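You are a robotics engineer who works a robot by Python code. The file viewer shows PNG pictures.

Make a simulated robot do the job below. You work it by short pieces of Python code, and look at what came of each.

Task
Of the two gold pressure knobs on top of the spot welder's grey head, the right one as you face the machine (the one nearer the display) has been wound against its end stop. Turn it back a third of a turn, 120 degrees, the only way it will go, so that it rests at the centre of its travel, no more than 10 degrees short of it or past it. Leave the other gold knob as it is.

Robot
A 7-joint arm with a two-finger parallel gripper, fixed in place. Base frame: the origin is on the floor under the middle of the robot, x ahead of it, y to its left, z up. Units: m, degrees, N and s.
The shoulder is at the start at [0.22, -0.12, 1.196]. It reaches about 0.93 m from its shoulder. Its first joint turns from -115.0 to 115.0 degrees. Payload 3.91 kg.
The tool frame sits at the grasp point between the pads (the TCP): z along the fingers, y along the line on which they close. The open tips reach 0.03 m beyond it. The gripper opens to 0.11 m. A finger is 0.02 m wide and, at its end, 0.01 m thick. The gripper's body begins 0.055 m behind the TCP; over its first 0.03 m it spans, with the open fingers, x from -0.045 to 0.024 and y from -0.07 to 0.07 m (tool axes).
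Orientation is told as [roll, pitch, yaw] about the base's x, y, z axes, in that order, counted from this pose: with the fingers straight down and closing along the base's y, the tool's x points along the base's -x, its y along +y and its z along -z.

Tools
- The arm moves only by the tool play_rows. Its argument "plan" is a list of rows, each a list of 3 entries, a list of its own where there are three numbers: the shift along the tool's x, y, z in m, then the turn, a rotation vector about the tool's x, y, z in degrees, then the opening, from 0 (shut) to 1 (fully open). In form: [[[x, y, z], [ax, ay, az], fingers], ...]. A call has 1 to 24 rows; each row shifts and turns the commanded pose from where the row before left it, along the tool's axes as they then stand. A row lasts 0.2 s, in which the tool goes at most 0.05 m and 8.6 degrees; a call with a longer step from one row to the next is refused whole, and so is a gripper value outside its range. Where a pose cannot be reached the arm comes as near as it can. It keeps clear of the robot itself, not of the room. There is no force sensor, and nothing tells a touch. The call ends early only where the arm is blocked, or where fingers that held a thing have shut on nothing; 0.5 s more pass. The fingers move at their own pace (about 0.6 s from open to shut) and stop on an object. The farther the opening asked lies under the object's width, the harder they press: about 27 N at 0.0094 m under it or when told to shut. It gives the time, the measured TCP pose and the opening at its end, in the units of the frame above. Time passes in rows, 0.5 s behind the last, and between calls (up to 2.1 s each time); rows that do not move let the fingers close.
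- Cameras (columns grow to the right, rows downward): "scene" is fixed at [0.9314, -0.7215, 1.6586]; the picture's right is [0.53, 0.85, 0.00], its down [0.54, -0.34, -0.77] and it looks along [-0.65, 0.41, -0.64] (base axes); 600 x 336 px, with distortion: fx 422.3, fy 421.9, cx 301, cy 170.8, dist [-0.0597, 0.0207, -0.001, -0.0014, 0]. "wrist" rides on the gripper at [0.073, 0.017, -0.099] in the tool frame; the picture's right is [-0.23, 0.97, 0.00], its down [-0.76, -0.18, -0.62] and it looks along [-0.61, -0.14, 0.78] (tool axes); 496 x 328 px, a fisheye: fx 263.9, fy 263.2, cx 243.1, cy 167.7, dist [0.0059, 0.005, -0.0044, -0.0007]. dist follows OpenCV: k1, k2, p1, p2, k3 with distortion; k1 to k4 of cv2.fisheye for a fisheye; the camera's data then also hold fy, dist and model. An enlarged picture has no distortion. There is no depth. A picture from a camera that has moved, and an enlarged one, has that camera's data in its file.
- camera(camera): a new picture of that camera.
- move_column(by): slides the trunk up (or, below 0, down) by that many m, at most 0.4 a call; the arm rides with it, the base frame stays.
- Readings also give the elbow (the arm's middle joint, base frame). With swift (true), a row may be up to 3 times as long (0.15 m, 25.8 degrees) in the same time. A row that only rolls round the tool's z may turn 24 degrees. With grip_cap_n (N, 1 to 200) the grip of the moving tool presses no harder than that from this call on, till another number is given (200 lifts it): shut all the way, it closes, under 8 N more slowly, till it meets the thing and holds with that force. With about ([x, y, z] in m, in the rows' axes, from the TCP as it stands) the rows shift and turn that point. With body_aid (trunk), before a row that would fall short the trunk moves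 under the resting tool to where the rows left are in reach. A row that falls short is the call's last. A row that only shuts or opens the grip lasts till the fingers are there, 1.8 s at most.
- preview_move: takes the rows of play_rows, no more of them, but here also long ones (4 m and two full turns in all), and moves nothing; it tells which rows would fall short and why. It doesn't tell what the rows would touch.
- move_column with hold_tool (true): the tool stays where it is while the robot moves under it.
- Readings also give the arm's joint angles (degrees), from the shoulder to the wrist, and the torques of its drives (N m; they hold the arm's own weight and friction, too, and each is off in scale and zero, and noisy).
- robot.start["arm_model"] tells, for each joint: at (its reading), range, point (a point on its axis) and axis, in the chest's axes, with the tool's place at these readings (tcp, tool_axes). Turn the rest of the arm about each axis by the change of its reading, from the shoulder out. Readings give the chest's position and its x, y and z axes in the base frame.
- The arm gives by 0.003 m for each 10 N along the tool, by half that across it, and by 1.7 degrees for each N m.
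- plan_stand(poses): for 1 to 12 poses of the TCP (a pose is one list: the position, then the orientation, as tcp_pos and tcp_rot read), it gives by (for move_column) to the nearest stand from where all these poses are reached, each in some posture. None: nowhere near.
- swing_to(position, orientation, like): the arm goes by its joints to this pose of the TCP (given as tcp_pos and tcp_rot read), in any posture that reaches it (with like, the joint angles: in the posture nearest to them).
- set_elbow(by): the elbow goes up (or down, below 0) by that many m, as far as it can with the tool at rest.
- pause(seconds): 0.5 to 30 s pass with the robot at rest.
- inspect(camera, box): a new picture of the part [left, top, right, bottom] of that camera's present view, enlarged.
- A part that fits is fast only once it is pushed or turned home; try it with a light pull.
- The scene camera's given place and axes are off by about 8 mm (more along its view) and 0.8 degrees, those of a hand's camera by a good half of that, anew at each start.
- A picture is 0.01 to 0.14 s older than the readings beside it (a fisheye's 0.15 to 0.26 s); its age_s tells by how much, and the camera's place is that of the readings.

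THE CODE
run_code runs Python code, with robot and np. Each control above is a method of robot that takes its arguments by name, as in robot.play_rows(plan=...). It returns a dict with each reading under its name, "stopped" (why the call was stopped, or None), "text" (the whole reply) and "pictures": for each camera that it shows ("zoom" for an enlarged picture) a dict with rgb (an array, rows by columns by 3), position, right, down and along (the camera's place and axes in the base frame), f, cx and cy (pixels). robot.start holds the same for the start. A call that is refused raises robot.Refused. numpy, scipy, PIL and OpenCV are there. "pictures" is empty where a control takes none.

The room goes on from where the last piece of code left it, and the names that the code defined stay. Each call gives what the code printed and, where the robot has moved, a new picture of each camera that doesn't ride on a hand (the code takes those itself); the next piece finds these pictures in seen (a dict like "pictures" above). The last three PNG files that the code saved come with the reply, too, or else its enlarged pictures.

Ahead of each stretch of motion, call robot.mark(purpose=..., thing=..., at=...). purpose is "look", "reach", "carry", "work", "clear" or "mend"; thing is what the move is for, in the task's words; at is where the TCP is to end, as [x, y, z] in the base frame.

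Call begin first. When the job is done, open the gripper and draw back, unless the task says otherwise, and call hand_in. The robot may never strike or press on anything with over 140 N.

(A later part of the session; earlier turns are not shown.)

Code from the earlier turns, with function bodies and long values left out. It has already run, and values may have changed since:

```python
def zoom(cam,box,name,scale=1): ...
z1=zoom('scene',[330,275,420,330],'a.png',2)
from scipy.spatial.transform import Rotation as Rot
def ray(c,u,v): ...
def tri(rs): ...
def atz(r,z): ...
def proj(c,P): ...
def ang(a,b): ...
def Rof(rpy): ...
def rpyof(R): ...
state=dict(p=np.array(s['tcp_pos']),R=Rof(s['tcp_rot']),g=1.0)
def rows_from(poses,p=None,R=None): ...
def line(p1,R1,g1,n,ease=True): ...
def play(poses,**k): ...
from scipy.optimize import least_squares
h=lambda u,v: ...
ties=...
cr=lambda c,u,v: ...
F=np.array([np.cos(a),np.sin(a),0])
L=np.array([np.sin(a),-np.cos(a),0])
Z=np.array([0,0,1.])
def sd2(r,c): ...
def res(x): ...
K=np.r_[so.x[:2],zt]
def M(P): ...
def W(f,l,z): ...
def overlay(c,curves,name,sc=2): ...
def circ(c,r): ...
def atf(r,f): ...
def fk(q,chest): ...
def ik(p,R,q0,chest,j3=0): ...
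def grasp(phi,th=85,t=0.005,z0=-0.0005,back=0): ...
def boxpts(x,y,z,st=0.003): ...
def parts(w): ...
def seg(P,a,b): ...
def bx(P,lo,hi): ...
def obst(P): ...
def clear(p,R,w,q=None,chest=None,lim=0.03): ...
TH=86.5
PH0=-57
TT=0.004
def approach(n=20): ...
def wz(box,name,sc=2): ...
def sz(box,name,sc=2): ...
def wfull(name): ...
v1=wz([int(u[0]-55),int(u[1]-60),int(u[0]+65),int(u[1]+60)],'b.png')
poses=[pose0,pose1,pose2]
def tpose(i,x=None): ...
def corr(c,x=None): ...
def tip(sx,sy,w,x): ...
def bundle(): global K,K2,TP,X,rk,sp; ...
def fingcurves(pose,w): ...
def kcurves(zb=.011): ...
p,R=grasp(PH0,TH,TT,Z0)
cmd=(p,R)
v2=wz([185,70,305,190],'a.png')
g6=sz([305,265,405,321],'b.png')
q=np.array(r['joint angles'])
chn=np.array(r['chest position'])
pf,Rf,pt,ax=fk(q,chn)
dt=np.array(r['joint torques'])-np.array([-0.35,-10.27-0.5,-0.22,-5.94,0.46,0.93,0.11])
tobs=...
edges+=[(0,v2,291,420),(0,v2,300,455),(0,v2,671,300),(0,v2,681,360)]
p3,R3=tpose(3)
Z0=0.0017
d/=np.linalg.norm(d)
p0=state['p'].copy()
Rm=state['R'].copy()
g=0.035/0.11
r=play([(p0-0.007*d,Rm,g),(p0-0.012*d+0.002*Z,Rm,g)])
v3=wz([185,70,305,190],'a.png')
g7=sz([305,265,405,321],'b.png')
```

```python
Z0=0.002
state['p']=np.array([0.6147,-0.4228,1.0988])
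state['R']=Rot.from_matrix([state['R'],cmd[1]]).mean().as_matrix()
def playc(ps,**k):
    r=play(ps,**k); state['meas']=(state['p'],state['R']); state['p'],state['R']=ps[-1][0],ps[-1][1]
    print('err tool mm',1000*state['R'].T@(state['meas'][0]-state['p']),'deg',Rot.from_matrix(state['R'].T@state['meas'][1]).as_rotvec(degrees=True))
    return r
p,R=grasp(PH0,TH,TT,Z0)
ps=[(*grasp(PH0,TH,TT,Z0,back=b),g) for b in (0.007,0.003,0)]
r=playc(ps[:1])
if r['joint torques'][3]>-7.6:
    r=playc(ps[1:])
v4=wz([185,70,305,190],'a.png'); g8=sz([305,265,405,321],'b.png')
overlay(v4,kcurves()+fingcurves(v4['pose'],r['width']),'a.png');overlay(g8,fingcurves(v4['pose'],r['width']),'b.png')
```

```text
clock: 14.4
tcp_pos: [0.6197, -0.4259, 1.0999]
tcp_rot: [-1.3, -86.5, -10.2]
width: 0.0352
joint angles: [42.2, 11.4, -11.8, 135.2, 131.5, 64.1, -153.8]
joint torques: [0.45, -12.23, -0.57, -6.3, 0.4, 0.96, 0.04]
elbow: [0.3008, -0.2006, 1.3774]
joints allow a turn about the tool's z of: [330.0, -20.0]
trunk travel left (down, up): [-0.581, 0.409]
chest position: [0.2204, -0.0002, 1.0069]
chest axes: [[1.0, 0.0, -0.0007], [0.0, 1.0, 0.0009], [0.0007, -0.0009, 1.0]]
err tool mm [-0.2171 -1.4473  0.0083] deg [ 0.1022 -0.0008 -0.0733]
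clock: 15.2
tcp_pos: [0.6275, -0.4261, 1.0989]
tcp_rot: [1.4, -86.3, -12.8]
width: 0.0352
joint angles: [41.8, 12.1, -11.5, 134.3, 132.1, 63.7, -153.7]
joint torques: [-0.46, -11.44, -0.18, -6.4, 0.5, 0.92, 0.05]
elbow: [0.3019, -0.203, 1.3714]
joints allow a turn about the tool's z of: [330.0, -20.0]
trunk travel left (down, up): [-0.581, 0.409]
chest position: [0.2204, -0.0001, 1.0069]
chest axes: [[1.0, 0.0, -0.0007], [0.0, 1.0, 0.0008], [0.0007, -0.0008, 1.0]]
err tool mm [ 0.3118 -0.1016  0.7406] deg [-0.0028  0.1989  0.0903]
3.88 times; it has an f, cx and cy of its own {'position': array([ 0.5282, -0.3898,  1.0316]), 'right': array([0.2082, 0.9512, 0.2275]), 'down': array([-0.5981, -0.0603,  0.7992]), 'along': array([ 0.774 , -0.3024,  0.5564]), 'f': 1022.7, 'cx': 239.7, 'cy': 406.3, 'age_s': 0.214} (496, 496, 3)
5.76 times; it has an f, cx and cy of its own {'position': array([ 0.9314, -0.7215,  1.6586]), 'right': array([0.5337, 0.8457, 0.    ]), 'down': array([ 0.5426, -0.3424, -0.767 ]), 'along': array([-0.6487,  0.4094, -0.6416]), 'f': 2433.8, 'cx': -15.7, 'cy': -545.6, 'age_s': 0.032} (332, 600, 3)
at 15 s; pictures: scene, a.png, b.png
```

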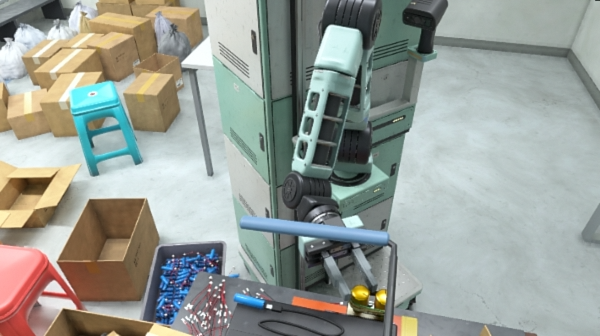

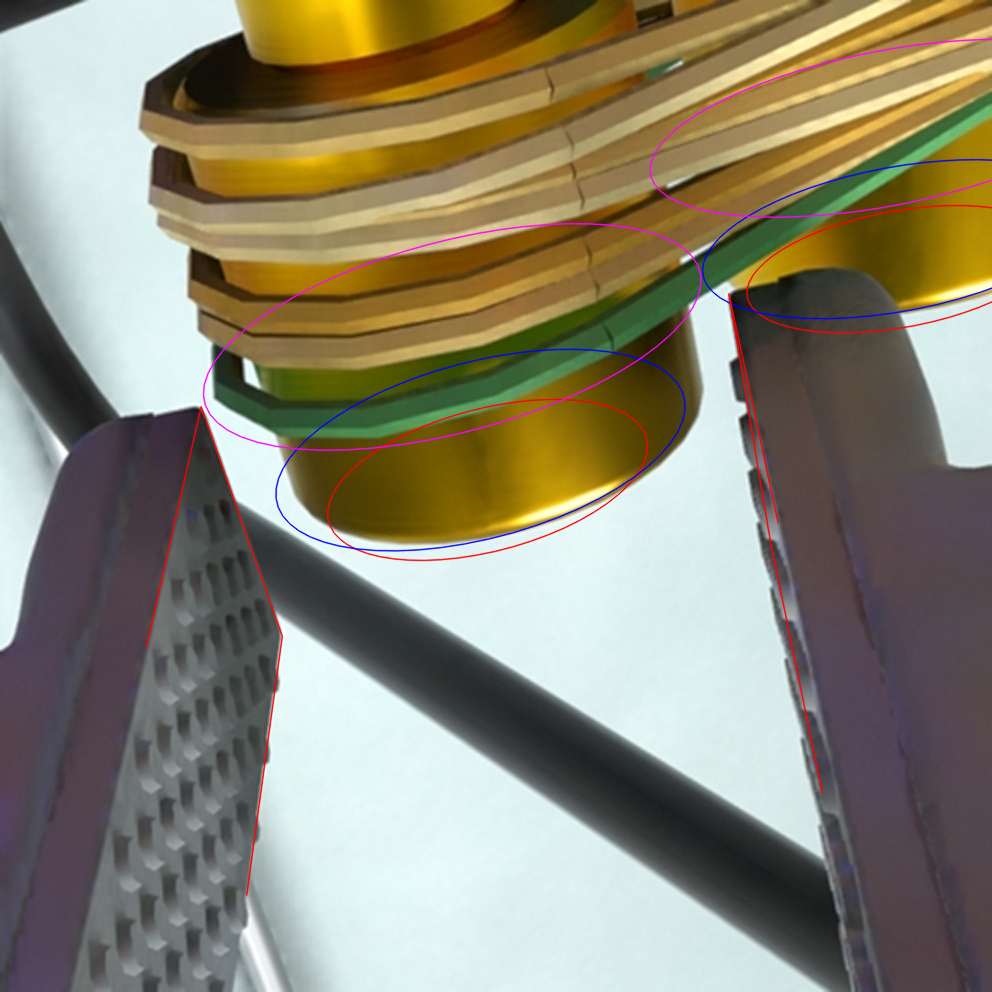

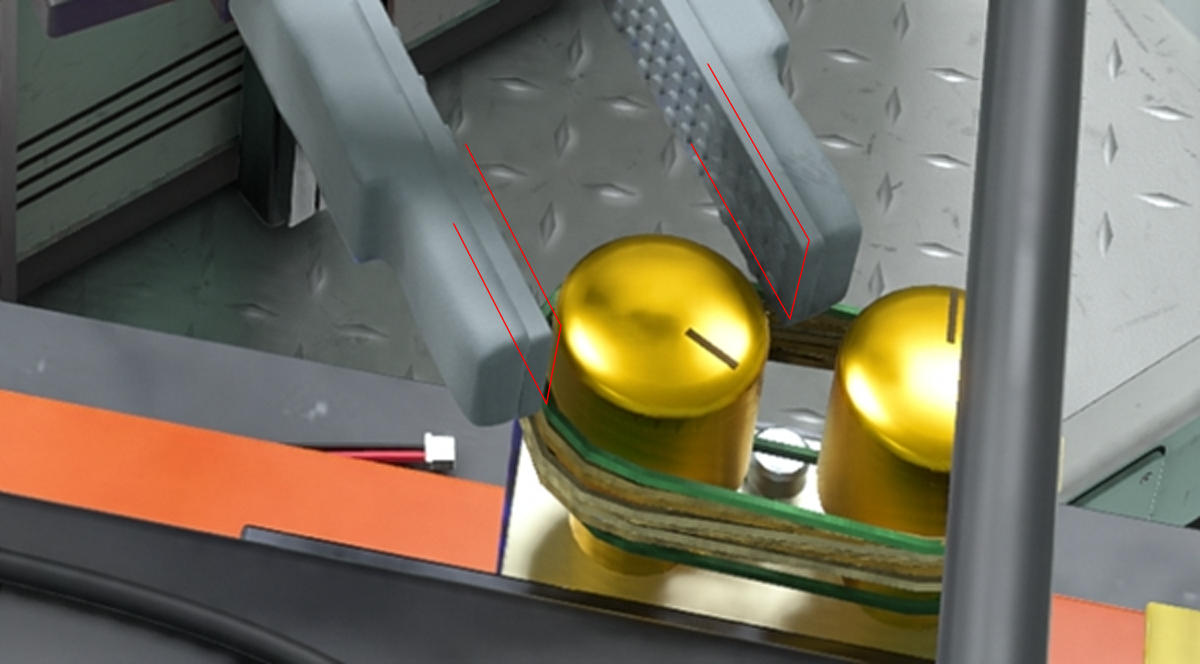

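```python
def locate(gs,tips,vw,seams,w):
    p0,R=gs['pose']
    def res(d):
        o=[d/.001]
        for (sx,sy),u in tips.items(): o.append((proj(corr(gs),p0+d+R@tip(sx,sy,w,X))-h(*u))/1.2)
        c=dict(vw); c['pose']=(p0+d,R); c.pop('i',None)
        for n,u in seams.items(): o.append((proj(corr(c),TP[n])-h(*u))/1.5)
        return np.concatenate(o)
    so=least_squares(res,np.zeros(3),x_scale=.001); print(np.round(so.fun,1)); return p0+so.x
pt4=locate(g8,{(-1,-1):(552,333),(1,-1):(542,409),(-1,1):(803,247),(1,1):(784,324)},v4,dict(seam=(610,338),seam2=(550,85)),.0352)
print(pt4,'vs cmd (tool mm)',1000*state['R'].T@(pt4-state['p']),'knob in tool',state['R'].T@(K-pt4))
q=np.array(r['joint angles']); chn=np.array(r['chest position'])
for j3 in (-12,0,10):
    for phi in (-57,-40,-25,-17):
        p,R=grasp(phi,TH,TT,Z0); q=ik(p,R,q,chn,j3); print(j3,phi,np.round(q),clear(p,R,.035,q,chn))
```

```text
[ 0.1 -1.  -0.6  0.9 -0.3 -0.9  0.5 -0.2 -0.2 -0.3  0.4 -1.   0.2  0.4
 -0.4]
[ 0.6269 -0.4269  1.0986] vs cmd (tool mm) [ 0.626  -1.0179  0.3023] knob in tool [0.0014 0.001  0.0258]
-12 -57 [  41.   12.  -12.  134.  132.   64. -154.] {'fing-welder': 22.2, 'fing-knob2': 3.0, 'body-lamp': 25.3}
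-12 -40 [  48.   19.  -12.  124.  110.   75. -144.] {'fing-welder': 21.8, 'fing-knob2': 10.9, 'body-lamp': 18.9}
-12 -25 [  51.   25.  -12.  113.   96.   86. -138.] {'fing-welder': 21.3, 'fing-knob2': 16.2, 'body-lamp': 16.7, 'body-welder': 11.3, 'link-lamp': 23.0, 'wrist-lamp': 26.7, 'fore-lamp': 35.8}
-12 -17 [  52.   29.  -12.  107.   91.   93. -135.] {'fing-welder': 21.3, 'fing-knob2': 18.7, 'body-lamp': 16.6, 'body-welder': 11.0, 'body-cell': 14.0, 'link-lamp': 21.1, 'link-welder': 27.2, 'wrist-lamp': 11.6, 'fore-lamp': 15.4}
0 -57 [  52.   12.    0.  134.  132.   62. -156.] {'fing-welder': 22.2, 'fing-knob2': 3.0, 'body-lamp': 25.3}
0 -40 [  59.   18.   -0.  124.  109.   72. -145.] {'fing-welder': 21.8, 'fing-knob2': 10.9, 'body-lamp': 18.9}
0 -25 [  61.   25.   -0.  113.   94.   82. -138.] {'fing-welder': 21.3, 'fing-knob2': 16.2, 'body-lamp': 16.7, 'body-welder': 11.3, 'link-lamp': 23.0, 'wrist-lamp': 26.7, 'fore-lamp': 36.1}
0 -17 [  61.   28.   -0.  107.   88.   88. -135.] {'fing-welder': 21.3, 'fing-knob2': 18.7, 'body-lamp': 16.6, 'body-welder': 11.0, 'body-cell': 14.0, 'link-lamp': 21.1, 'link-welder': 27.2, 'wrist-lamp': 11.6, 'fore-lamp': 16.5}
10 -57 [  61.   12.   10.  134.  133.   60. -157.] {'fing-welder': 22.2, 'fing-knob2': 3.0, 'body-lamp': 25.3}
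10 -40 [  67.   19.   10.  124.  108.   69. -146.] {'fing-welder': 21.8, 'fing-knob2': 10.9, 'body-lamp': 18.9}
10 -25 [  69.   25.   10.  113.   92.   78. -138.] {'fing-welder': 21.3, 'fing-knob2': 16.2, 'body-lamp': 16.7, 'body-welder': 11.3, 'link-lamp': 23.0, 'wrist-lamp': 26.7, 'fore-lamp': 36.4}
10 -17 [  69.   29.   10.  107.   85.   83. -135.] {'fing-welder': 21.3, 'fing-knob2': 18.7, 'body-lamp': 16.6, 'body-welder': 11.0, 'body-cell': 14.0, 'link-lamp': 21.1, 'link-welder': 27.2, 'wrist-lamp': 11.6, 'fore-lamp': 17.5}
at 15 s; pictures: none, as the robot has not moved
```

```python
state['p']=pt4.copy(); Z0=0.0018; GO=0.036/0.11; GC=0.021/0.11
def arc(a,b,n,g_):
    return [(*grasp(a+(b-a)*(.5-.5*np.cos(np.pi*i/n)),TH,TT,Z0),g_) for i in range(1,n+1)]
def markangle(c,k=None):
    k=K if k is None else k
    cc=corr(c); im=c['rgb'].astype(np.float32)[...,:2].mean(2); res=[]
    A_=np.arange(0,360,.5)
    from scipy.ndimage import map_coordinates
    def samp(a,off):
        d=np.array([np.cos(a),np.sin(a),0]);n=np.array([-d[1],d[0],0])
        uv=np.array([proj(cc,k+t*d+off*n) for t in np.linspace(.006,.0115,8)]); return map_coordinates(im,uv[:,::-1].T,order=1)
    sc=[np.mean(np.minimum(samp(a,.0015),samp(a,-.0015))-samp(a,0)) for a in np.radians(A_)]
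    return A_[int(np.argmax(sc))],max(sc)
print('before',markangle(g8),markangle(z1))
robot.mark(purpose='work',thing='the right gold pressure knob',at=grasp(-17,TH,TT,Z0)[0].tolist())
p,R=grasp(PH0,TH,TT,Z0)
r=playc([(p,R,g),(p,R,GC)]+arc(-57,-45,4,GC))
g9=sz([305,265,405,321],'b.png'); v5=wz([185,70,305,190],'a.png'); print(markangle(g9))
```

```text
before (np.float64(10.0), np.float32(148.46312)) (np.float64(10.0), np.float32(143.80269))
clock: 16.9
tcp_pos: [0.6259, -0.4302, 1.0994]
tcp_rot: [3.9, -86.3, -3.2]
width: 0.0281
joint angles: [48.4, 16.0, -10.2, 127.9, 115.2, 71.3, -146.0]
joint torques: [0.35, -11.22, -0.85, -5.34, 0.13, 0.21, -0.14]
elbow: [0.3091, -0.2302, 1.3625]
joints allow a turn about the tool's z of: [320.0, -20.0]
trunk travel left (down, up): [-0.581, 0.409]
chest position: [0.2211, -0.0011, 1.0068]
chest axes: [[1.0, 0.0002, -0.0006], [-0.0002, 1.0, 0.0009], [0.0006, -0.0009, 1.0]]
err tool mm [-0.3189  1.0634 -0.4127] deg [-0.1075  0.1917  0.2452]
5.76 times; it has an f, cx and cy of its own {'position': array([ 0.9314, -0.7215,  1.6586]), 'right': array([0.5337, 0.8457, 0.    ]), 'down': array([ 0.5426, -0.3424, -0.767 ]), 'along': array([-0.6487,  0.4094, -0.6416]), 'f': 2433.8, 'cx': -15.7, 'cy': -545.6, 'age_s': 0.024} (332, 600, 3)
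3.88 times; it has an f, cx and cy of its own {'position': array([ 0.5218, -0.4163,  1.0322]), 'right': array([0.002 , 0.9729, 0.2311]), 'down': array([-0.5728, -0.1884,  0.7977]), 'along': array([ 0.8197, -0.134 ,  0.5569]), 'f': 1022.7, 'cx': 239.7, 'cy': 406.3, 'age_s': 0.206} (496, 496, 3)
(np.float64(22.0), np.float32(156.16792))
at 17 s; pictures: scene, b.png, a.png
```

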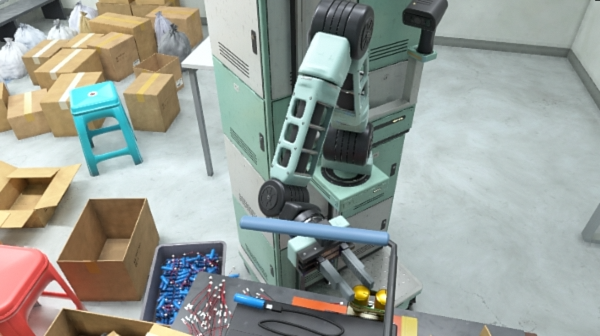

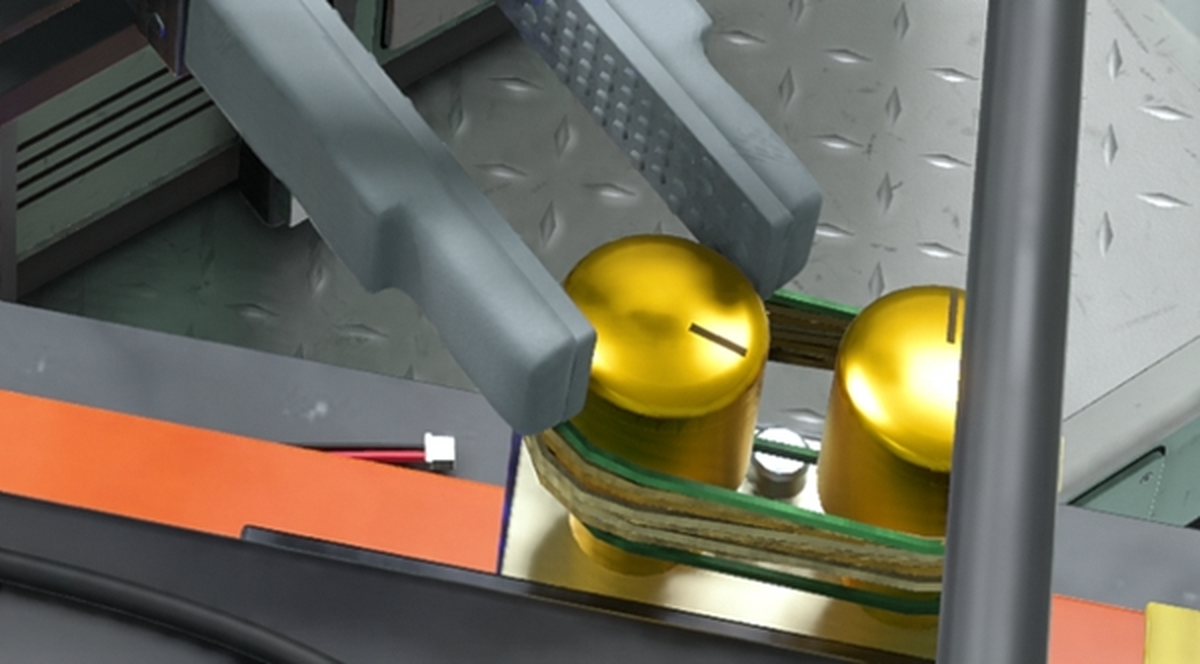

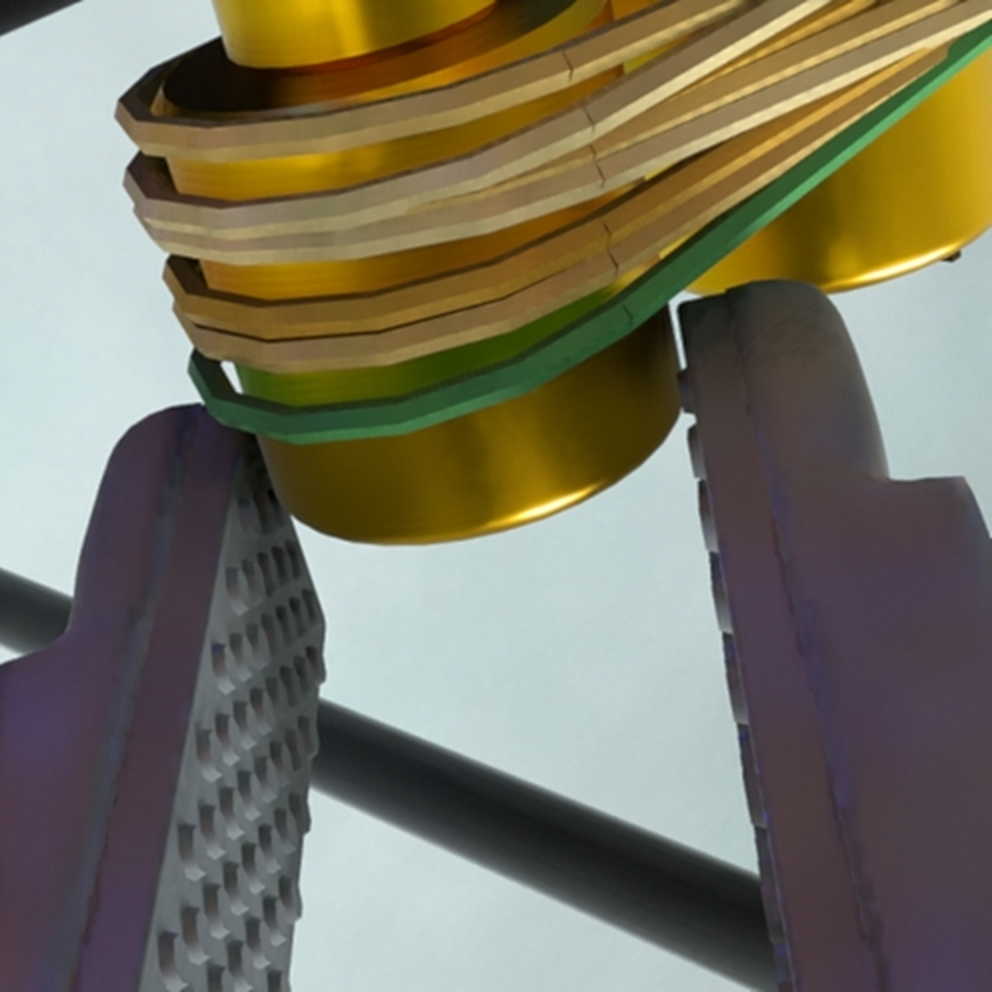

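```python
g10=sz([210,140,410,252],'b.png')
q=np.array(r['joint angles']); pf,Rf,pt,ax=fk(q,np.array(r['chest position']))
wc=state['p']-state['R'][:,2]*0.205
def circ3(c,n,r_):
    n=n/np.linalg.norm(n);a=np.cross(n,[.3,.2,.9]);a/=np.linalg.norm(a);b=np.cross(n,a)
    return [c+r_*(a*np.cos(t)+b*np.sin(t)) for t in np.linspace(0,2*np.pi,50)]
vd=wc-corr(g10)['position']; sd_=np.cross(vd,ax[4]); sd_/=np.linalg.norm(sd_)
overlay(g10,[(circ3(wc,vd,.058),(255,0,0))]+[([wc+k*.048*sd_,wc-ax[4]*.22+k*.048*sd_],(255,0,0)) for k in (1,-1)],'b.png')
```

```text
2.94 times; it has an f, cx and cy of its own {'position': array([ 0.9314, -0.7215,  1.6586]), 'right': array([0.5337, 0.8457, 0.    ]), 'down': array([ 0.5426, -0.3424, -0.767 ]), 'along': array([-0.6487,  0.4094, -0.6416]), 'f': 1241.6, 'cx': 272.7, 'cy': 90.9, 'age_s': 0.024} (332, 600, 3)
at 17 s; pictures: b.png
```

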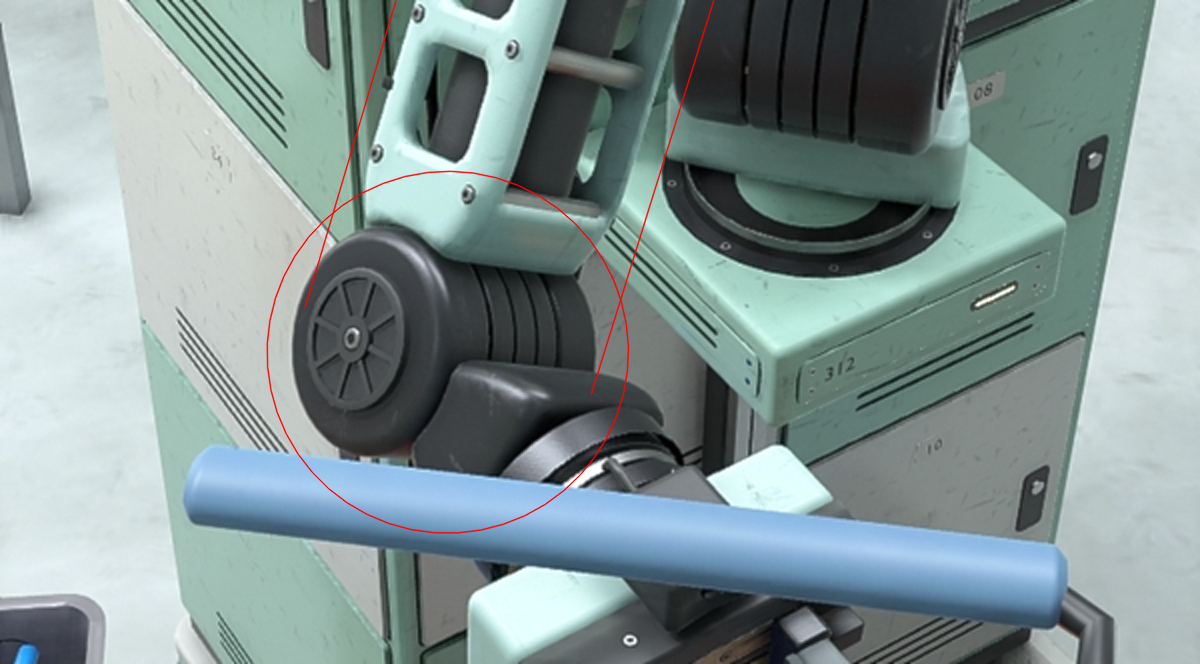

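```python
r=playc(arc(-45,-17,8,GC))
g11=sz([305,265,405,321],'b.png'); g12=sz([190,195,420,325],'c.png'); w3=wfull('a.png'); print(markangle(g11))
```

```text
clock: 18.9
tcp_pos: [0.6284, -0.4438, 1.1]
tcp_rot: [3.5, -86.7, 24.7]
width: 0.0281
joint angles: [53.8, 28.2, -10.0, 107.3, 90.3, 91.7, -135.0]
joint torques: [0.95, -16.46, -0.81, -5.19, -0.12, 0.82, -0.13]
elbow: [0.3413, -0.2946, 1.3226]
joints allow a turn about the tool's z of: [300.0, -30.0]
trunk travel left (down, up): [-0.581, 0.409]
chest position: [0.2213, -0.0014, 1.0066]
chest axes: [[1.0, 0.0, -0.0009], [0.0, 1.0, 0.0011], [0.0009, -0.0011, 1.0]]
err tool mm [-0.8731  0.1694 -1.1803] deg [ 0.3931 -0.2069  0.225 ]
5.76 times; it has an f, cx and cy of its own {'position': array([ 0.9314, -0.7215,  1.6586]), 'right': array([0.5337, 0.8457, 0.    ]), 'down': array([ 0.5426, -0.3424, -0.767 ]), 'along': array([-0.6487,  0.4094, -0.6416]), 'f': 2433.8, 'cx': -15.7, 'cy': -545.6, 'age_s': 0.031} (332, 600, 3)
2.51 times; it has an f, cx and cy of its own {'position': array([ 0.9314, -0.7215,  1.6586]), 'right': array([0.5337, 0.8457, 0.    ]), 'down': array([ 0.5426, -0.3424, -0.767 ]), 'along': array([-0.6487,  0.4094, -0.6416]), 'f': 1059.3, 'cx': 289.0, 'cy': -61.0, 'age_s': 0.031} (332, 600, 3)
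(np.float64(49.0), np.float32(146.26332))
at 19 s; pictures: scene, b.png, c.png, a.png
```

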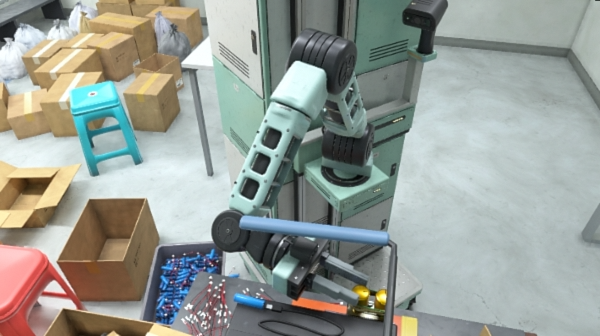

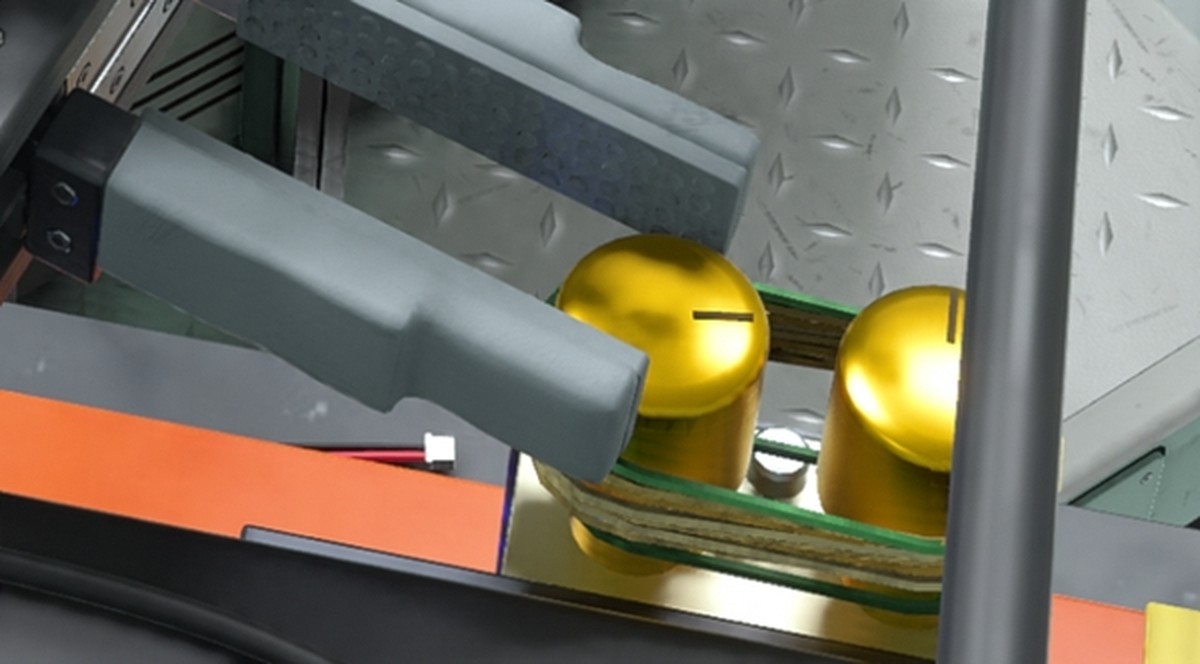

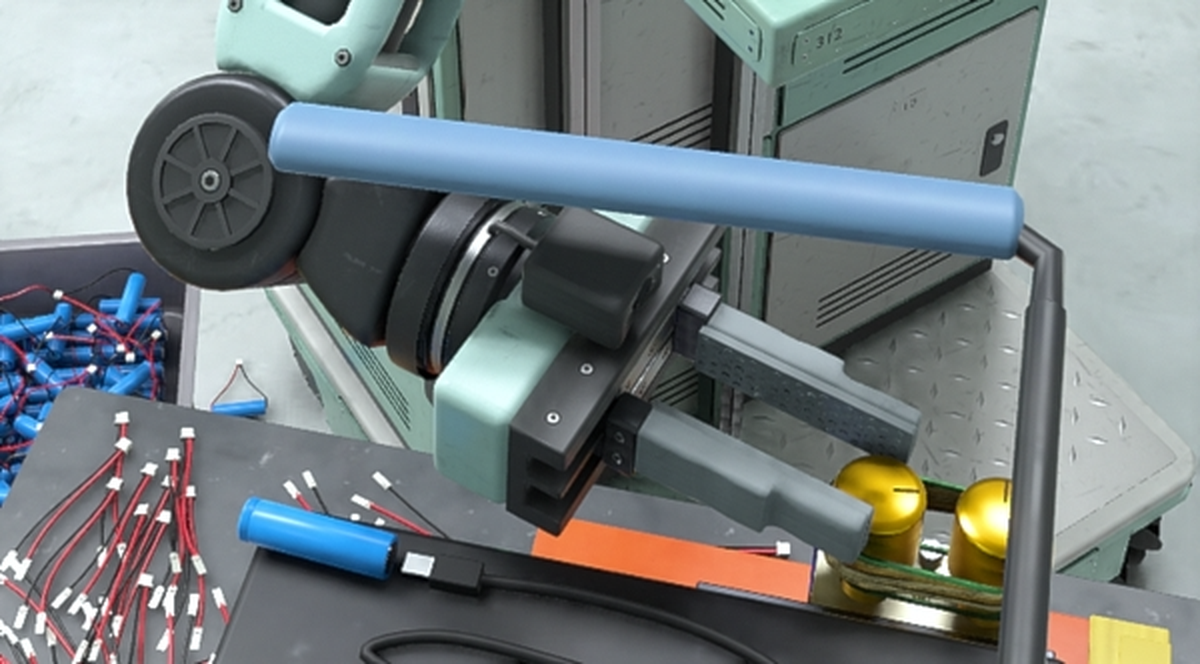

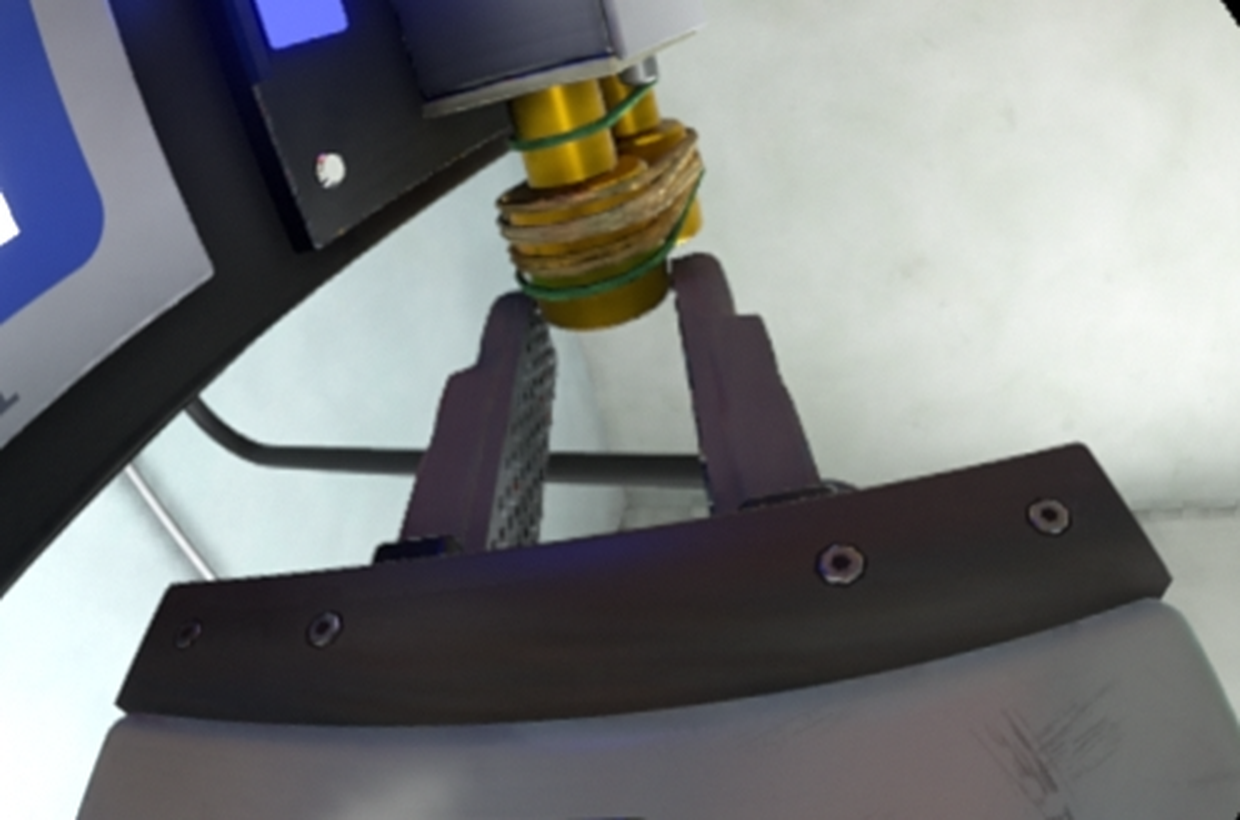

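```python
GO=0.0355/0.11
def swingback(a,b,n=10):
    out=[(state['p'],state['R'],GO)]
    for i in range(1,n+1):
        u=i/n; out.append((*grasp(a+(b-a)*(.5-.5*np.cos(np.pi*u)),TH,TT,Z0,back=0.002*np.sin(np.pi*u)),GO))
    return out
robot.mark(purpose='reach',thing='the right gold pressure knob',at=grasp(-57,TH,TT,Z0)[0].tolist())
r=playc(swingback(-17,-57))
g13=sz([305,265,405,321],'a.png'); m=markangle(g13); print(m)
if abs(m[0]-49)<3 and np.linalg.norm(state['meas'][0]-state['p'])<0.003:
    robot.mark(purpose='work',thing='the right gold pressure knob',at=grasp(-17,TH,TT,Z0)[0].tolist())
    r=playc([(state['p'],state['R'],GC)]+arc(-57,-17,10,GC))
    g14=sz([305,265,405,321],'b.png'); print(markangle(g14))
```

```text
clock: 22.0
tcp_pos: [0.6262, -0.4266, 1.0998]
tcp_rot: [0.1, -86.4, -11.6]
width: 0.0352
joint angles: [44.1, 11.7, -8.9, 134.4, 132.3, 63.1, -154.2]
joint torques: [-0.29, -12.2, -0.16, -5.86, 0.49, 0.93, 0.03]
elbow: [0.2994, -0.2033, 1.3711]
joints allow a turn about the tool's z of: [330.0, -20.0]
trunk travel left (down, up): [-0.581, 0.409]
chest position: [0.2211, -0.0011, 1.0066]
chest axes: [[1.0, 0.0, -0.0007], [0.0, 1.0, 0.0008], [0.0007, -0.0008, 1.0]]
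err tool mm [-0.7143 -0.8487 -0.4999] deg [0.0996 0.1    0.0125]
5.76 times; it has an f, cx and cy of its own {'position': array([ 0.9314, -0.7215,  1.6586]), 'right': array([0.5337, 0.8457, 0.    ]), 'down': array([ 0.5426, -0.3424, -0.767 ]), 'along': array([-0.6487,  0.4094, -0.6416]), 'f': 2433.8, 'cx': -15.7, 'cy': -545.6, 'age_s': 0.032} (332, 600, 3)
(np.float64(49.0), np.float32(107.342384))
clock: 24.9
tcp_pos: [0.6281, -0.4438, 1.1002]
tcp_rot: [3.5, -86.7, 24.7]
width: 0.0283
joint angles: [53.6, 28.1, -10.2, 107.4, 90.5, 91.6, -135.1]
joint torques: [1.32, -16.55, -1.06, -5.78, 0.17, 0.71, -0.12]
elbow: [0.34, -0.2944, 1.3249]
joints allow a turn about the tool's z of: [300.0, -30.0]
trunk travel left (down, up): [-0.581, 0.409]
chest position: [0.2213, -0.0013, 1.0066]
chest axes: [[1.0, 0.0, -0.0009], [0.0, 1.0, 0.0011], [0.0009, -0.0011, 1.0]]
err tool mm [-1.0566  0.313  -1.4554] deg [ 0.3931 -0.2069  0.225 ]
5.76 times; it has an f, cx and cy of its own {'position': array([ 0.9314, -0.7215,  1.6586]), 'right': array([0.5337, 0.8457, 0.    ]), 'down': array([ 0.5426, -0.3424, -0.767 ]), 'along': array([-0.6487,  0.4094, -0.6416]), 'f': 2433.8, 'cx': -15.7, 'cy': -545.6, 'age_s': 0.035} (332, 600, 3)
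(np.float64(88.0), np.float32(41.37239))
at 25 s; pictures: scene, a.png, b.png
```

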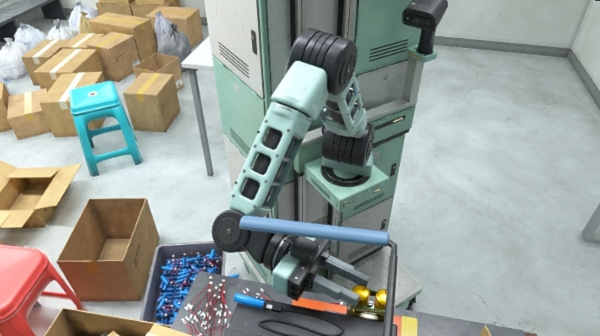

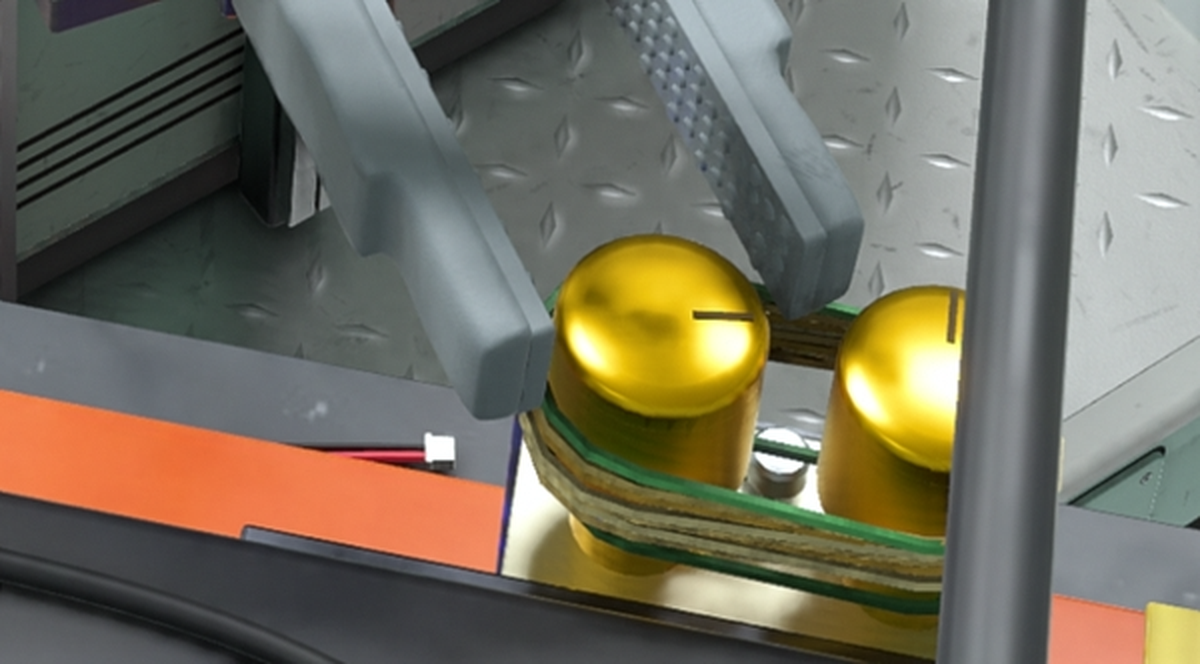

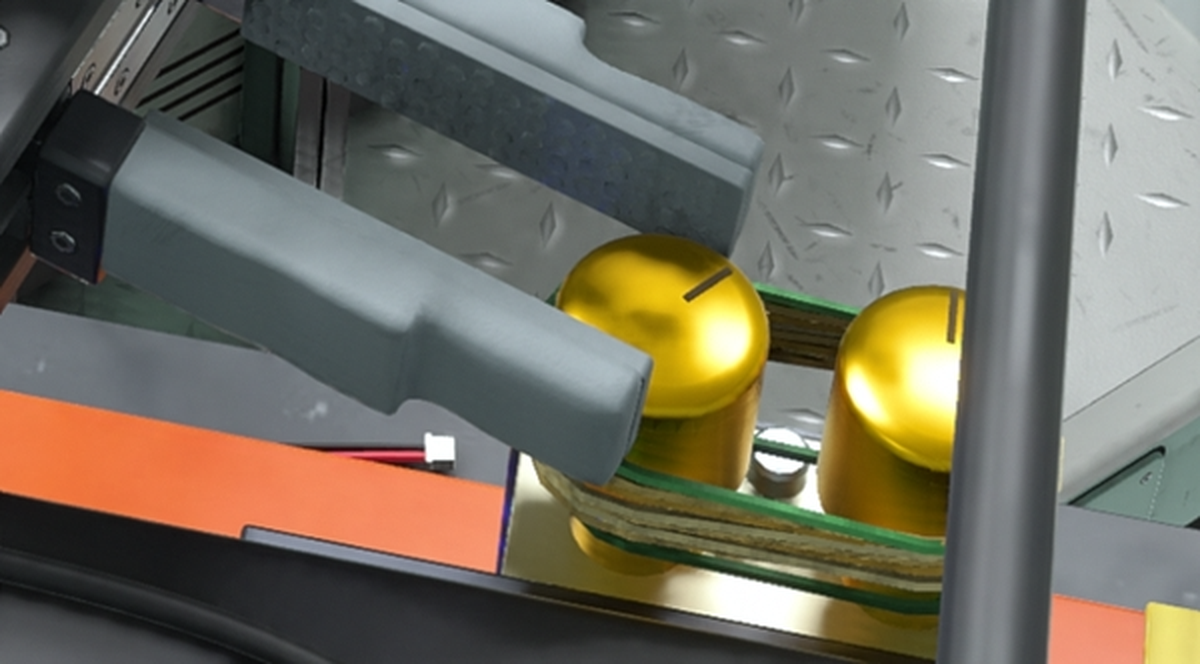

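```python
def linefit(c,a,b):
    from scipy.ndimage import map_coordinates
    im=c['rgb'].astype(float)[...,0]; a=h(*a); b=h(*b); d=(b-a)/np.linalg.norm(b-a); n=np.array([-d[1],d[0]])
    o=np.linspace(-4.5,4.5,91); P_=[]
    for t in np.linspace(.12,.85,15):
        m=a+(b-a)*t; v=map_coordinates(im,(m+o[:,None]*n)[:,::-1].T,order=3); gr=np.gradient(v)
        P_.append(atz(ray(corr(c),*(m+n*(o[np.argmin(gr)]+o[np.argmax(gr)])/2)),K[2]))
    P_=np.array(P_); u=np.linalg.svd(P_-P_.mean(0))[2][0]; u*=np.sign(u@(P_[-1]-P_[0]))
    return P_.mean(0),u
ls=[linefit(g8,(688,331),(737,366)),linefit(g9,(691,327),(746,353)),linefit(g11,(693,315),(753,318)),linefit(g14,(686,298),(731,270))]
Kc=tri(ls)[0]; print(Kc,K)
for m_,u in ls: print(round(ang(0*u,u),1),round(ang(Kc,m_),1))
for c in (g8,g14):
    m_,u=linefit(c,(952,342),(955,291)); print('left',ang(0*u,u),m_)
```

```text
[ 0.6528 -0.4315  1.0957] [ 0.6523 -0.431   1.0957]
14.7 14.8
27.1 27.0
54.7 54.6
92.8 92.8
left 134.97257368883842 [ 0.6742 -0.399   1.0957]
left 136.18070906636967 [ 0.6744 -0.3987  1.0957]
at 25 s; pictures: none, as the robot has not moved
```

```python
robot.mark(purpose='reach',thing='the right gold pressure knob',at=grasp(-57,TH,TT,Z0)[0].tolist())
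r=playc(swingback(-17,-57))
g15=sz([305,265,405,321],'a.png'); m=markangle(g15); print(m)
if abs(m[0]-88)<4 and np.linalg.norm(state['meas'][0]-state['p'])<0.003:
    robot.mark(purpose='work',thing='the right gold pressure knob',at=grasp(-15.5,TH,TT,Z0)[0].tolist())
    r=playc([(state['p'],state['R'],GC)]*2+arc(-57,-15.5,11,GC))
    g16=sz([305,265,405,321],'b.png'); print(markangle(g16,Kc),markangle(g8,Kc))
```

```text
clock: 27.8
tcp_pos: [0.6255, -0.4255, 1.1005]
tcp_rot: [2.0, -86.6, -13.2]
width: 0.0354
joint angles: [44.1, 11.8, -9.1, 134.5, 131.8, 63.6, -154.0]
joint torques: [-0.19, -12.18, -0.2, -5.84, 0.39, 0.95, 0.04]
elbow: [0.2985, -0.2053, 1.3747]
joints allow a turn about the tool's z of: [330.0, -20.0]
trunk travel left (down, up): [-0.581, 0.409]
chest position: [0.2211, -0.0011, 1.0066]
chest axes: [[1.0, 0.0, -0.0007], [0.0, 1.0, 0.0008], [0.0007, -0.0008, 1.0]]
err tool mm [-1.3579  0.0912 -1.4445] deg [-0.2033 -0.1019  0.1066]
5.76 times; it has an f, cx and cy of its own {'position': array([ 0.9314, -0.7215,  1.6586]), 'right': array([0.5337, 0.8457, 0.    ]), 'down': array([ 0.5426, -0.3424, -0.767 ]), 'along': array([-0.6487,  0.4094, -0.6416]), 'f': 2433.8, 'cx': -15.7, 'cy': -545.6, 'age_s': 0.021} (332, 600, 3)
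(np.float64(89.5), np.float32(81.387985))
clock: 31.1
tcp_pos: [0.629, -0.4452, 1.1016]
tcp_rot: [2.2, -86.5, 27.9]
width: 0.0285
joint angles: [53.7, 28.9, -10.3, 105.8, 89.2, 92.9, -134.5]
joint torques: [0.07, -16.89, -0.08, -6.22, 0.53, 0.44, -0.13]
elbow: [0.3458, -0.3024, 1.3217]
joints allow a turn about the tool's z of: [300.0, -30.0]
trunk travel left (down, up): [-0.581, 0.409]
chest position: [0.2211, -0.0013, 1.0067]
chest axes: [[1.0, 0.0, -0.0007], [0.0, 1.0, 0.001], [0.0007, -0.001, 1.0]]
err tool mm [-2.4598 -0.634  -1.447 ] deg [-0.0041 -0.0026  0.1343]
5.76 times; it has an f, cx and cy of its own {'position': array([ 0.9314, -0.7215,  1.6586]), 'right': array([0.5337, 0.8457, 0.    ]), 'down': array([ 0.5426, -0.3424, -0.767 ]), 'along': array([-0.6487,  0.4094, -0.6416]), 'f': 2433.8, 'cx': -15.7, 'cy': -545.6, 'age_s': 0.038} (332, 600, 3)
(np.float64(132.5), np.float32(46.08844)) (np.float64(13.5), np.float32(146.48239))
at 31 s; pictures: scene, a.png, b.png
```

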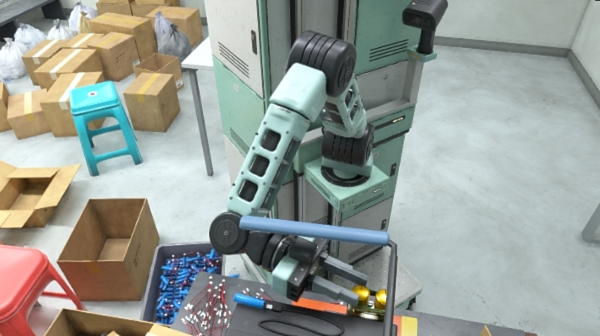

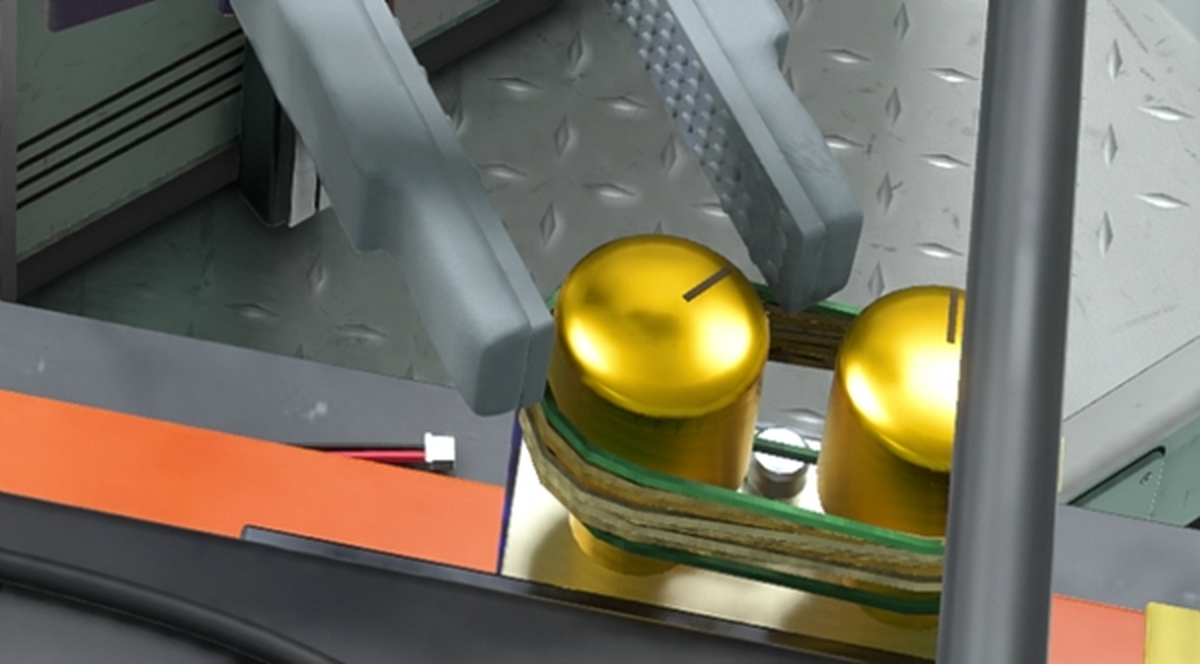

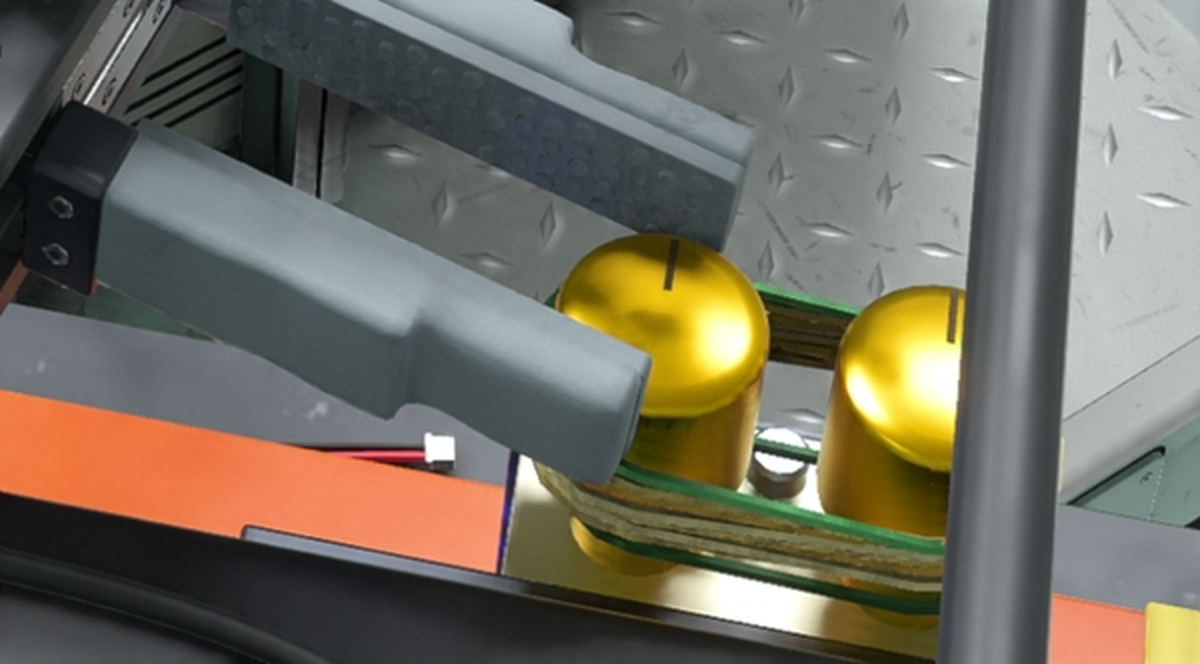

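```python
m_,u=linefit(g16,(668,289),(675,240)); print('now',ang(0*u,u),ang(Kc,m_),'turned',ang(Kc,m_)-14.8)
G1=0.042/0.11
out=[(state['p'],state['R'],G1)]; n=11
for i in range(1,n+1):
    t=.5-.5*np.cos(np.pi*i/n)
    out.append((*grasp(-15.5-24.5*t,TH,TT,Z0-0.008*t*t,back=0.14*t),G1+(1-G1)*np.clip((t-.3)/.6,0,1)))
q=np.array(r['joint angles'])
for p,R,g_ in out:
    q=ik(p,R,q,chn,-10); print(M(p),np.round(q),clear(p,R,g_*.11,q,chn))
print(robot.preview_move(plan=rows_from(out))['text'])
```

```text
now 133.59343072064073 133.64897948097573 turned 118.84897948097573
[ 0.0069 -0.025   0.0034] [  54.   30.  -10.  105.   89.   93. -135.] {'fing-welder': 21.1, 'fing-knob2': 20.1, 'body-lamp': 16.8, 'body-welder': 10.8, 'body-cell': 10.6, 'link-lamp': 21.3, 'link-welder': 23.4, 'wrist-lamp': 9.9, 'wrist-welder': 41.0, 'wrist-cell': 41.7, 'fore-lamp': 12.0}
[ 0.0079 -0.0277  0.0036] [  54.   29.  -10.  106.   89.   93. -135.] {'fing-welder': 21.3, 'fing-knob2': 22.6, 'body-lamp': 16.7, 'body-welder': 11.0, 'body-cell': 11.7, 'link-lamp': 21.3, 'link-welder': 25.5, 'wrist-lamp': 11.6, 'wrist-welder': 43.9, 'wrist-cell': 44.8, 'fore-lamp': 14.4}
[ 0.0111 -0.0353  0.004 ] [  55.   29.  -10.  107.   89.   92. -135.] {'fing-welder': 21.7, 'body-lamp': 16.3, 'body-welder': 11.4, 'body-cell': 14.9, 'link-lamp': 21.4, 'wrist-lamp': 17.3, 'fore-lamp': 21.6}
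[ 0.0169 -0.0471  0.0046] [  56.   27.  -10.  109.   90.   92. -136.] {'fing-welder': 22.5, 'body-lamp': 15.8, 'body-welder': 12.1, 'body-cell': 19.8, 'link-lamp': 21.7, 'wrist-lamp': 27.9, 'fore-lamp': 34.3}
[ 0.0257 -0.0616  0.0052] [  58.   26.  -10.  112.   90.   91. -137.] {'fing-welder': 24.7, 'body-lamp': 16.9, 'body-welder': 18.9, 'body-cell': 26.1, 'link-lamp': 23.1, 'wrist-lamp': 44.0}
[ 0.0377 -0.0772  0.0056] [  61.   24.  -10.  115.   91.   90. -139.] {'fing-welder': 26.8, 'body-lamp': 19.6, 'link-lamp': 28.8}
[ 0.0521 -0.0921  0.0057] [  63.   22.  -10.  119.   91.   89. -140.] {}
[ 0.0677 -0.1049  0.0054] [  65.   19.  -10.  123.   92.   88. -142.] {}
[ 0.0828 -0.1149  0.005 ] [  67.   17.  -10.  126.   92.   88. -143.] {}
[ 0.0953 -0.1217  0.0045] [  69.   16.  -10.  129.   92.   87. -144.] {}
[ 0.1036 -0.1257  0.0041] [  70.   15.  -10.  131.   93.   87. -145.] {}
[ 0.1065 -0.1269  0.0039] [  71.   14.  -10.  131.   93.   87. -145.] {}
every row is in reach
at 31 s; pictures: scene
```

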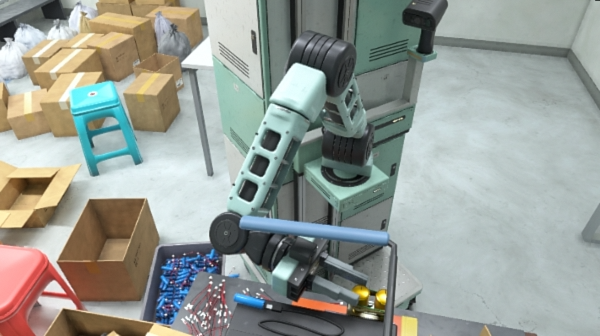

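```python
robot.mark(purpose='clear',thing='the right gold pressure knob',at=out[-1][0].tolist())
r=playc(out)
g17=sz([330,275,420,330],'a.png'); g18=sz([160,200,440,336],'b.png'); w4=wfull('c.png')
print('right',markangle(z1,Kc),markangle(g17,Kc))
for c in (z1,g17):
    m_,u=linefit(c,(718,227),(721,174)); print('left',ang(0*u,u),m_)
```

```text
clock: 34.7
tcp_pos: [0.4865, -0.4484, 1.1016]
tcp_rot: [3.4, -86.4, 2.1]
width: 0.1099
joint angles: [62.8, 14.1, -19.0, 131.5, 93.3, 89.0, -144.4]
joint torques: [-0.45, -12.2, -0.62, -5.15, 0.7, 0.82, 0.05]
elbow: [0.2693, -0.2394, 1.3662]
joints allow a turn about the tool's z of: [310.0, -20.0]
trunk travel left (down, up): [-0.581, 0.409]
chest position: [0.2209, -0.0012, 1.0067]
chest axes: [[1.0, 0.0, -0.0005], [0.0, 1.0, 0.0009], [0.0005, -0.0009, 1.0]]
err tool mm [-1.9337 -1.1547 -1.0914] deg [0.0933 0.0935 0.2196]
5.83 times; it has an f, cx and cy of its own {'position': array([ 0.9314, -0.7215,  1.6586]), 'right': array([0.5337, 0.8457, 0.    ]), 'down': array([ 0.5426, -0.3424, -0.767 ]), 'along': array([-0.6487,  0.4094, -0.6416]), 'f': 2462.9, 'cx': -137.7, 'cy': -611.5, 'age_s': 0.037} (332, 600, 3)
2.11 times; it has an f, cx and cy of its own {'position': array([ 0.9314, -0.7215,  1.6586]), 'right': array([0.5337, 0.8457, 0.    ]), 'down': array([ 0.5426, -0.3424, -0.767 ]), 'along': array([-0.6487,  0.4094, -0.6416]), 'f': 891.0, 'cx': 301.4, 'cy': -40.4, 'age_s': 0.037} (332, 600, 3)
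right (np.float64(13.5), np.float32(141.73572)) (np.float64(134.0), np.float32(94.73678))
left 135.09439324467476 [ 0.674  -0.399   1.0957]
left 134.99743648313964 [ 0.674  -0.399   1.0957]
at 35 s; pictures: scene, a.png, b.png, c.png
```

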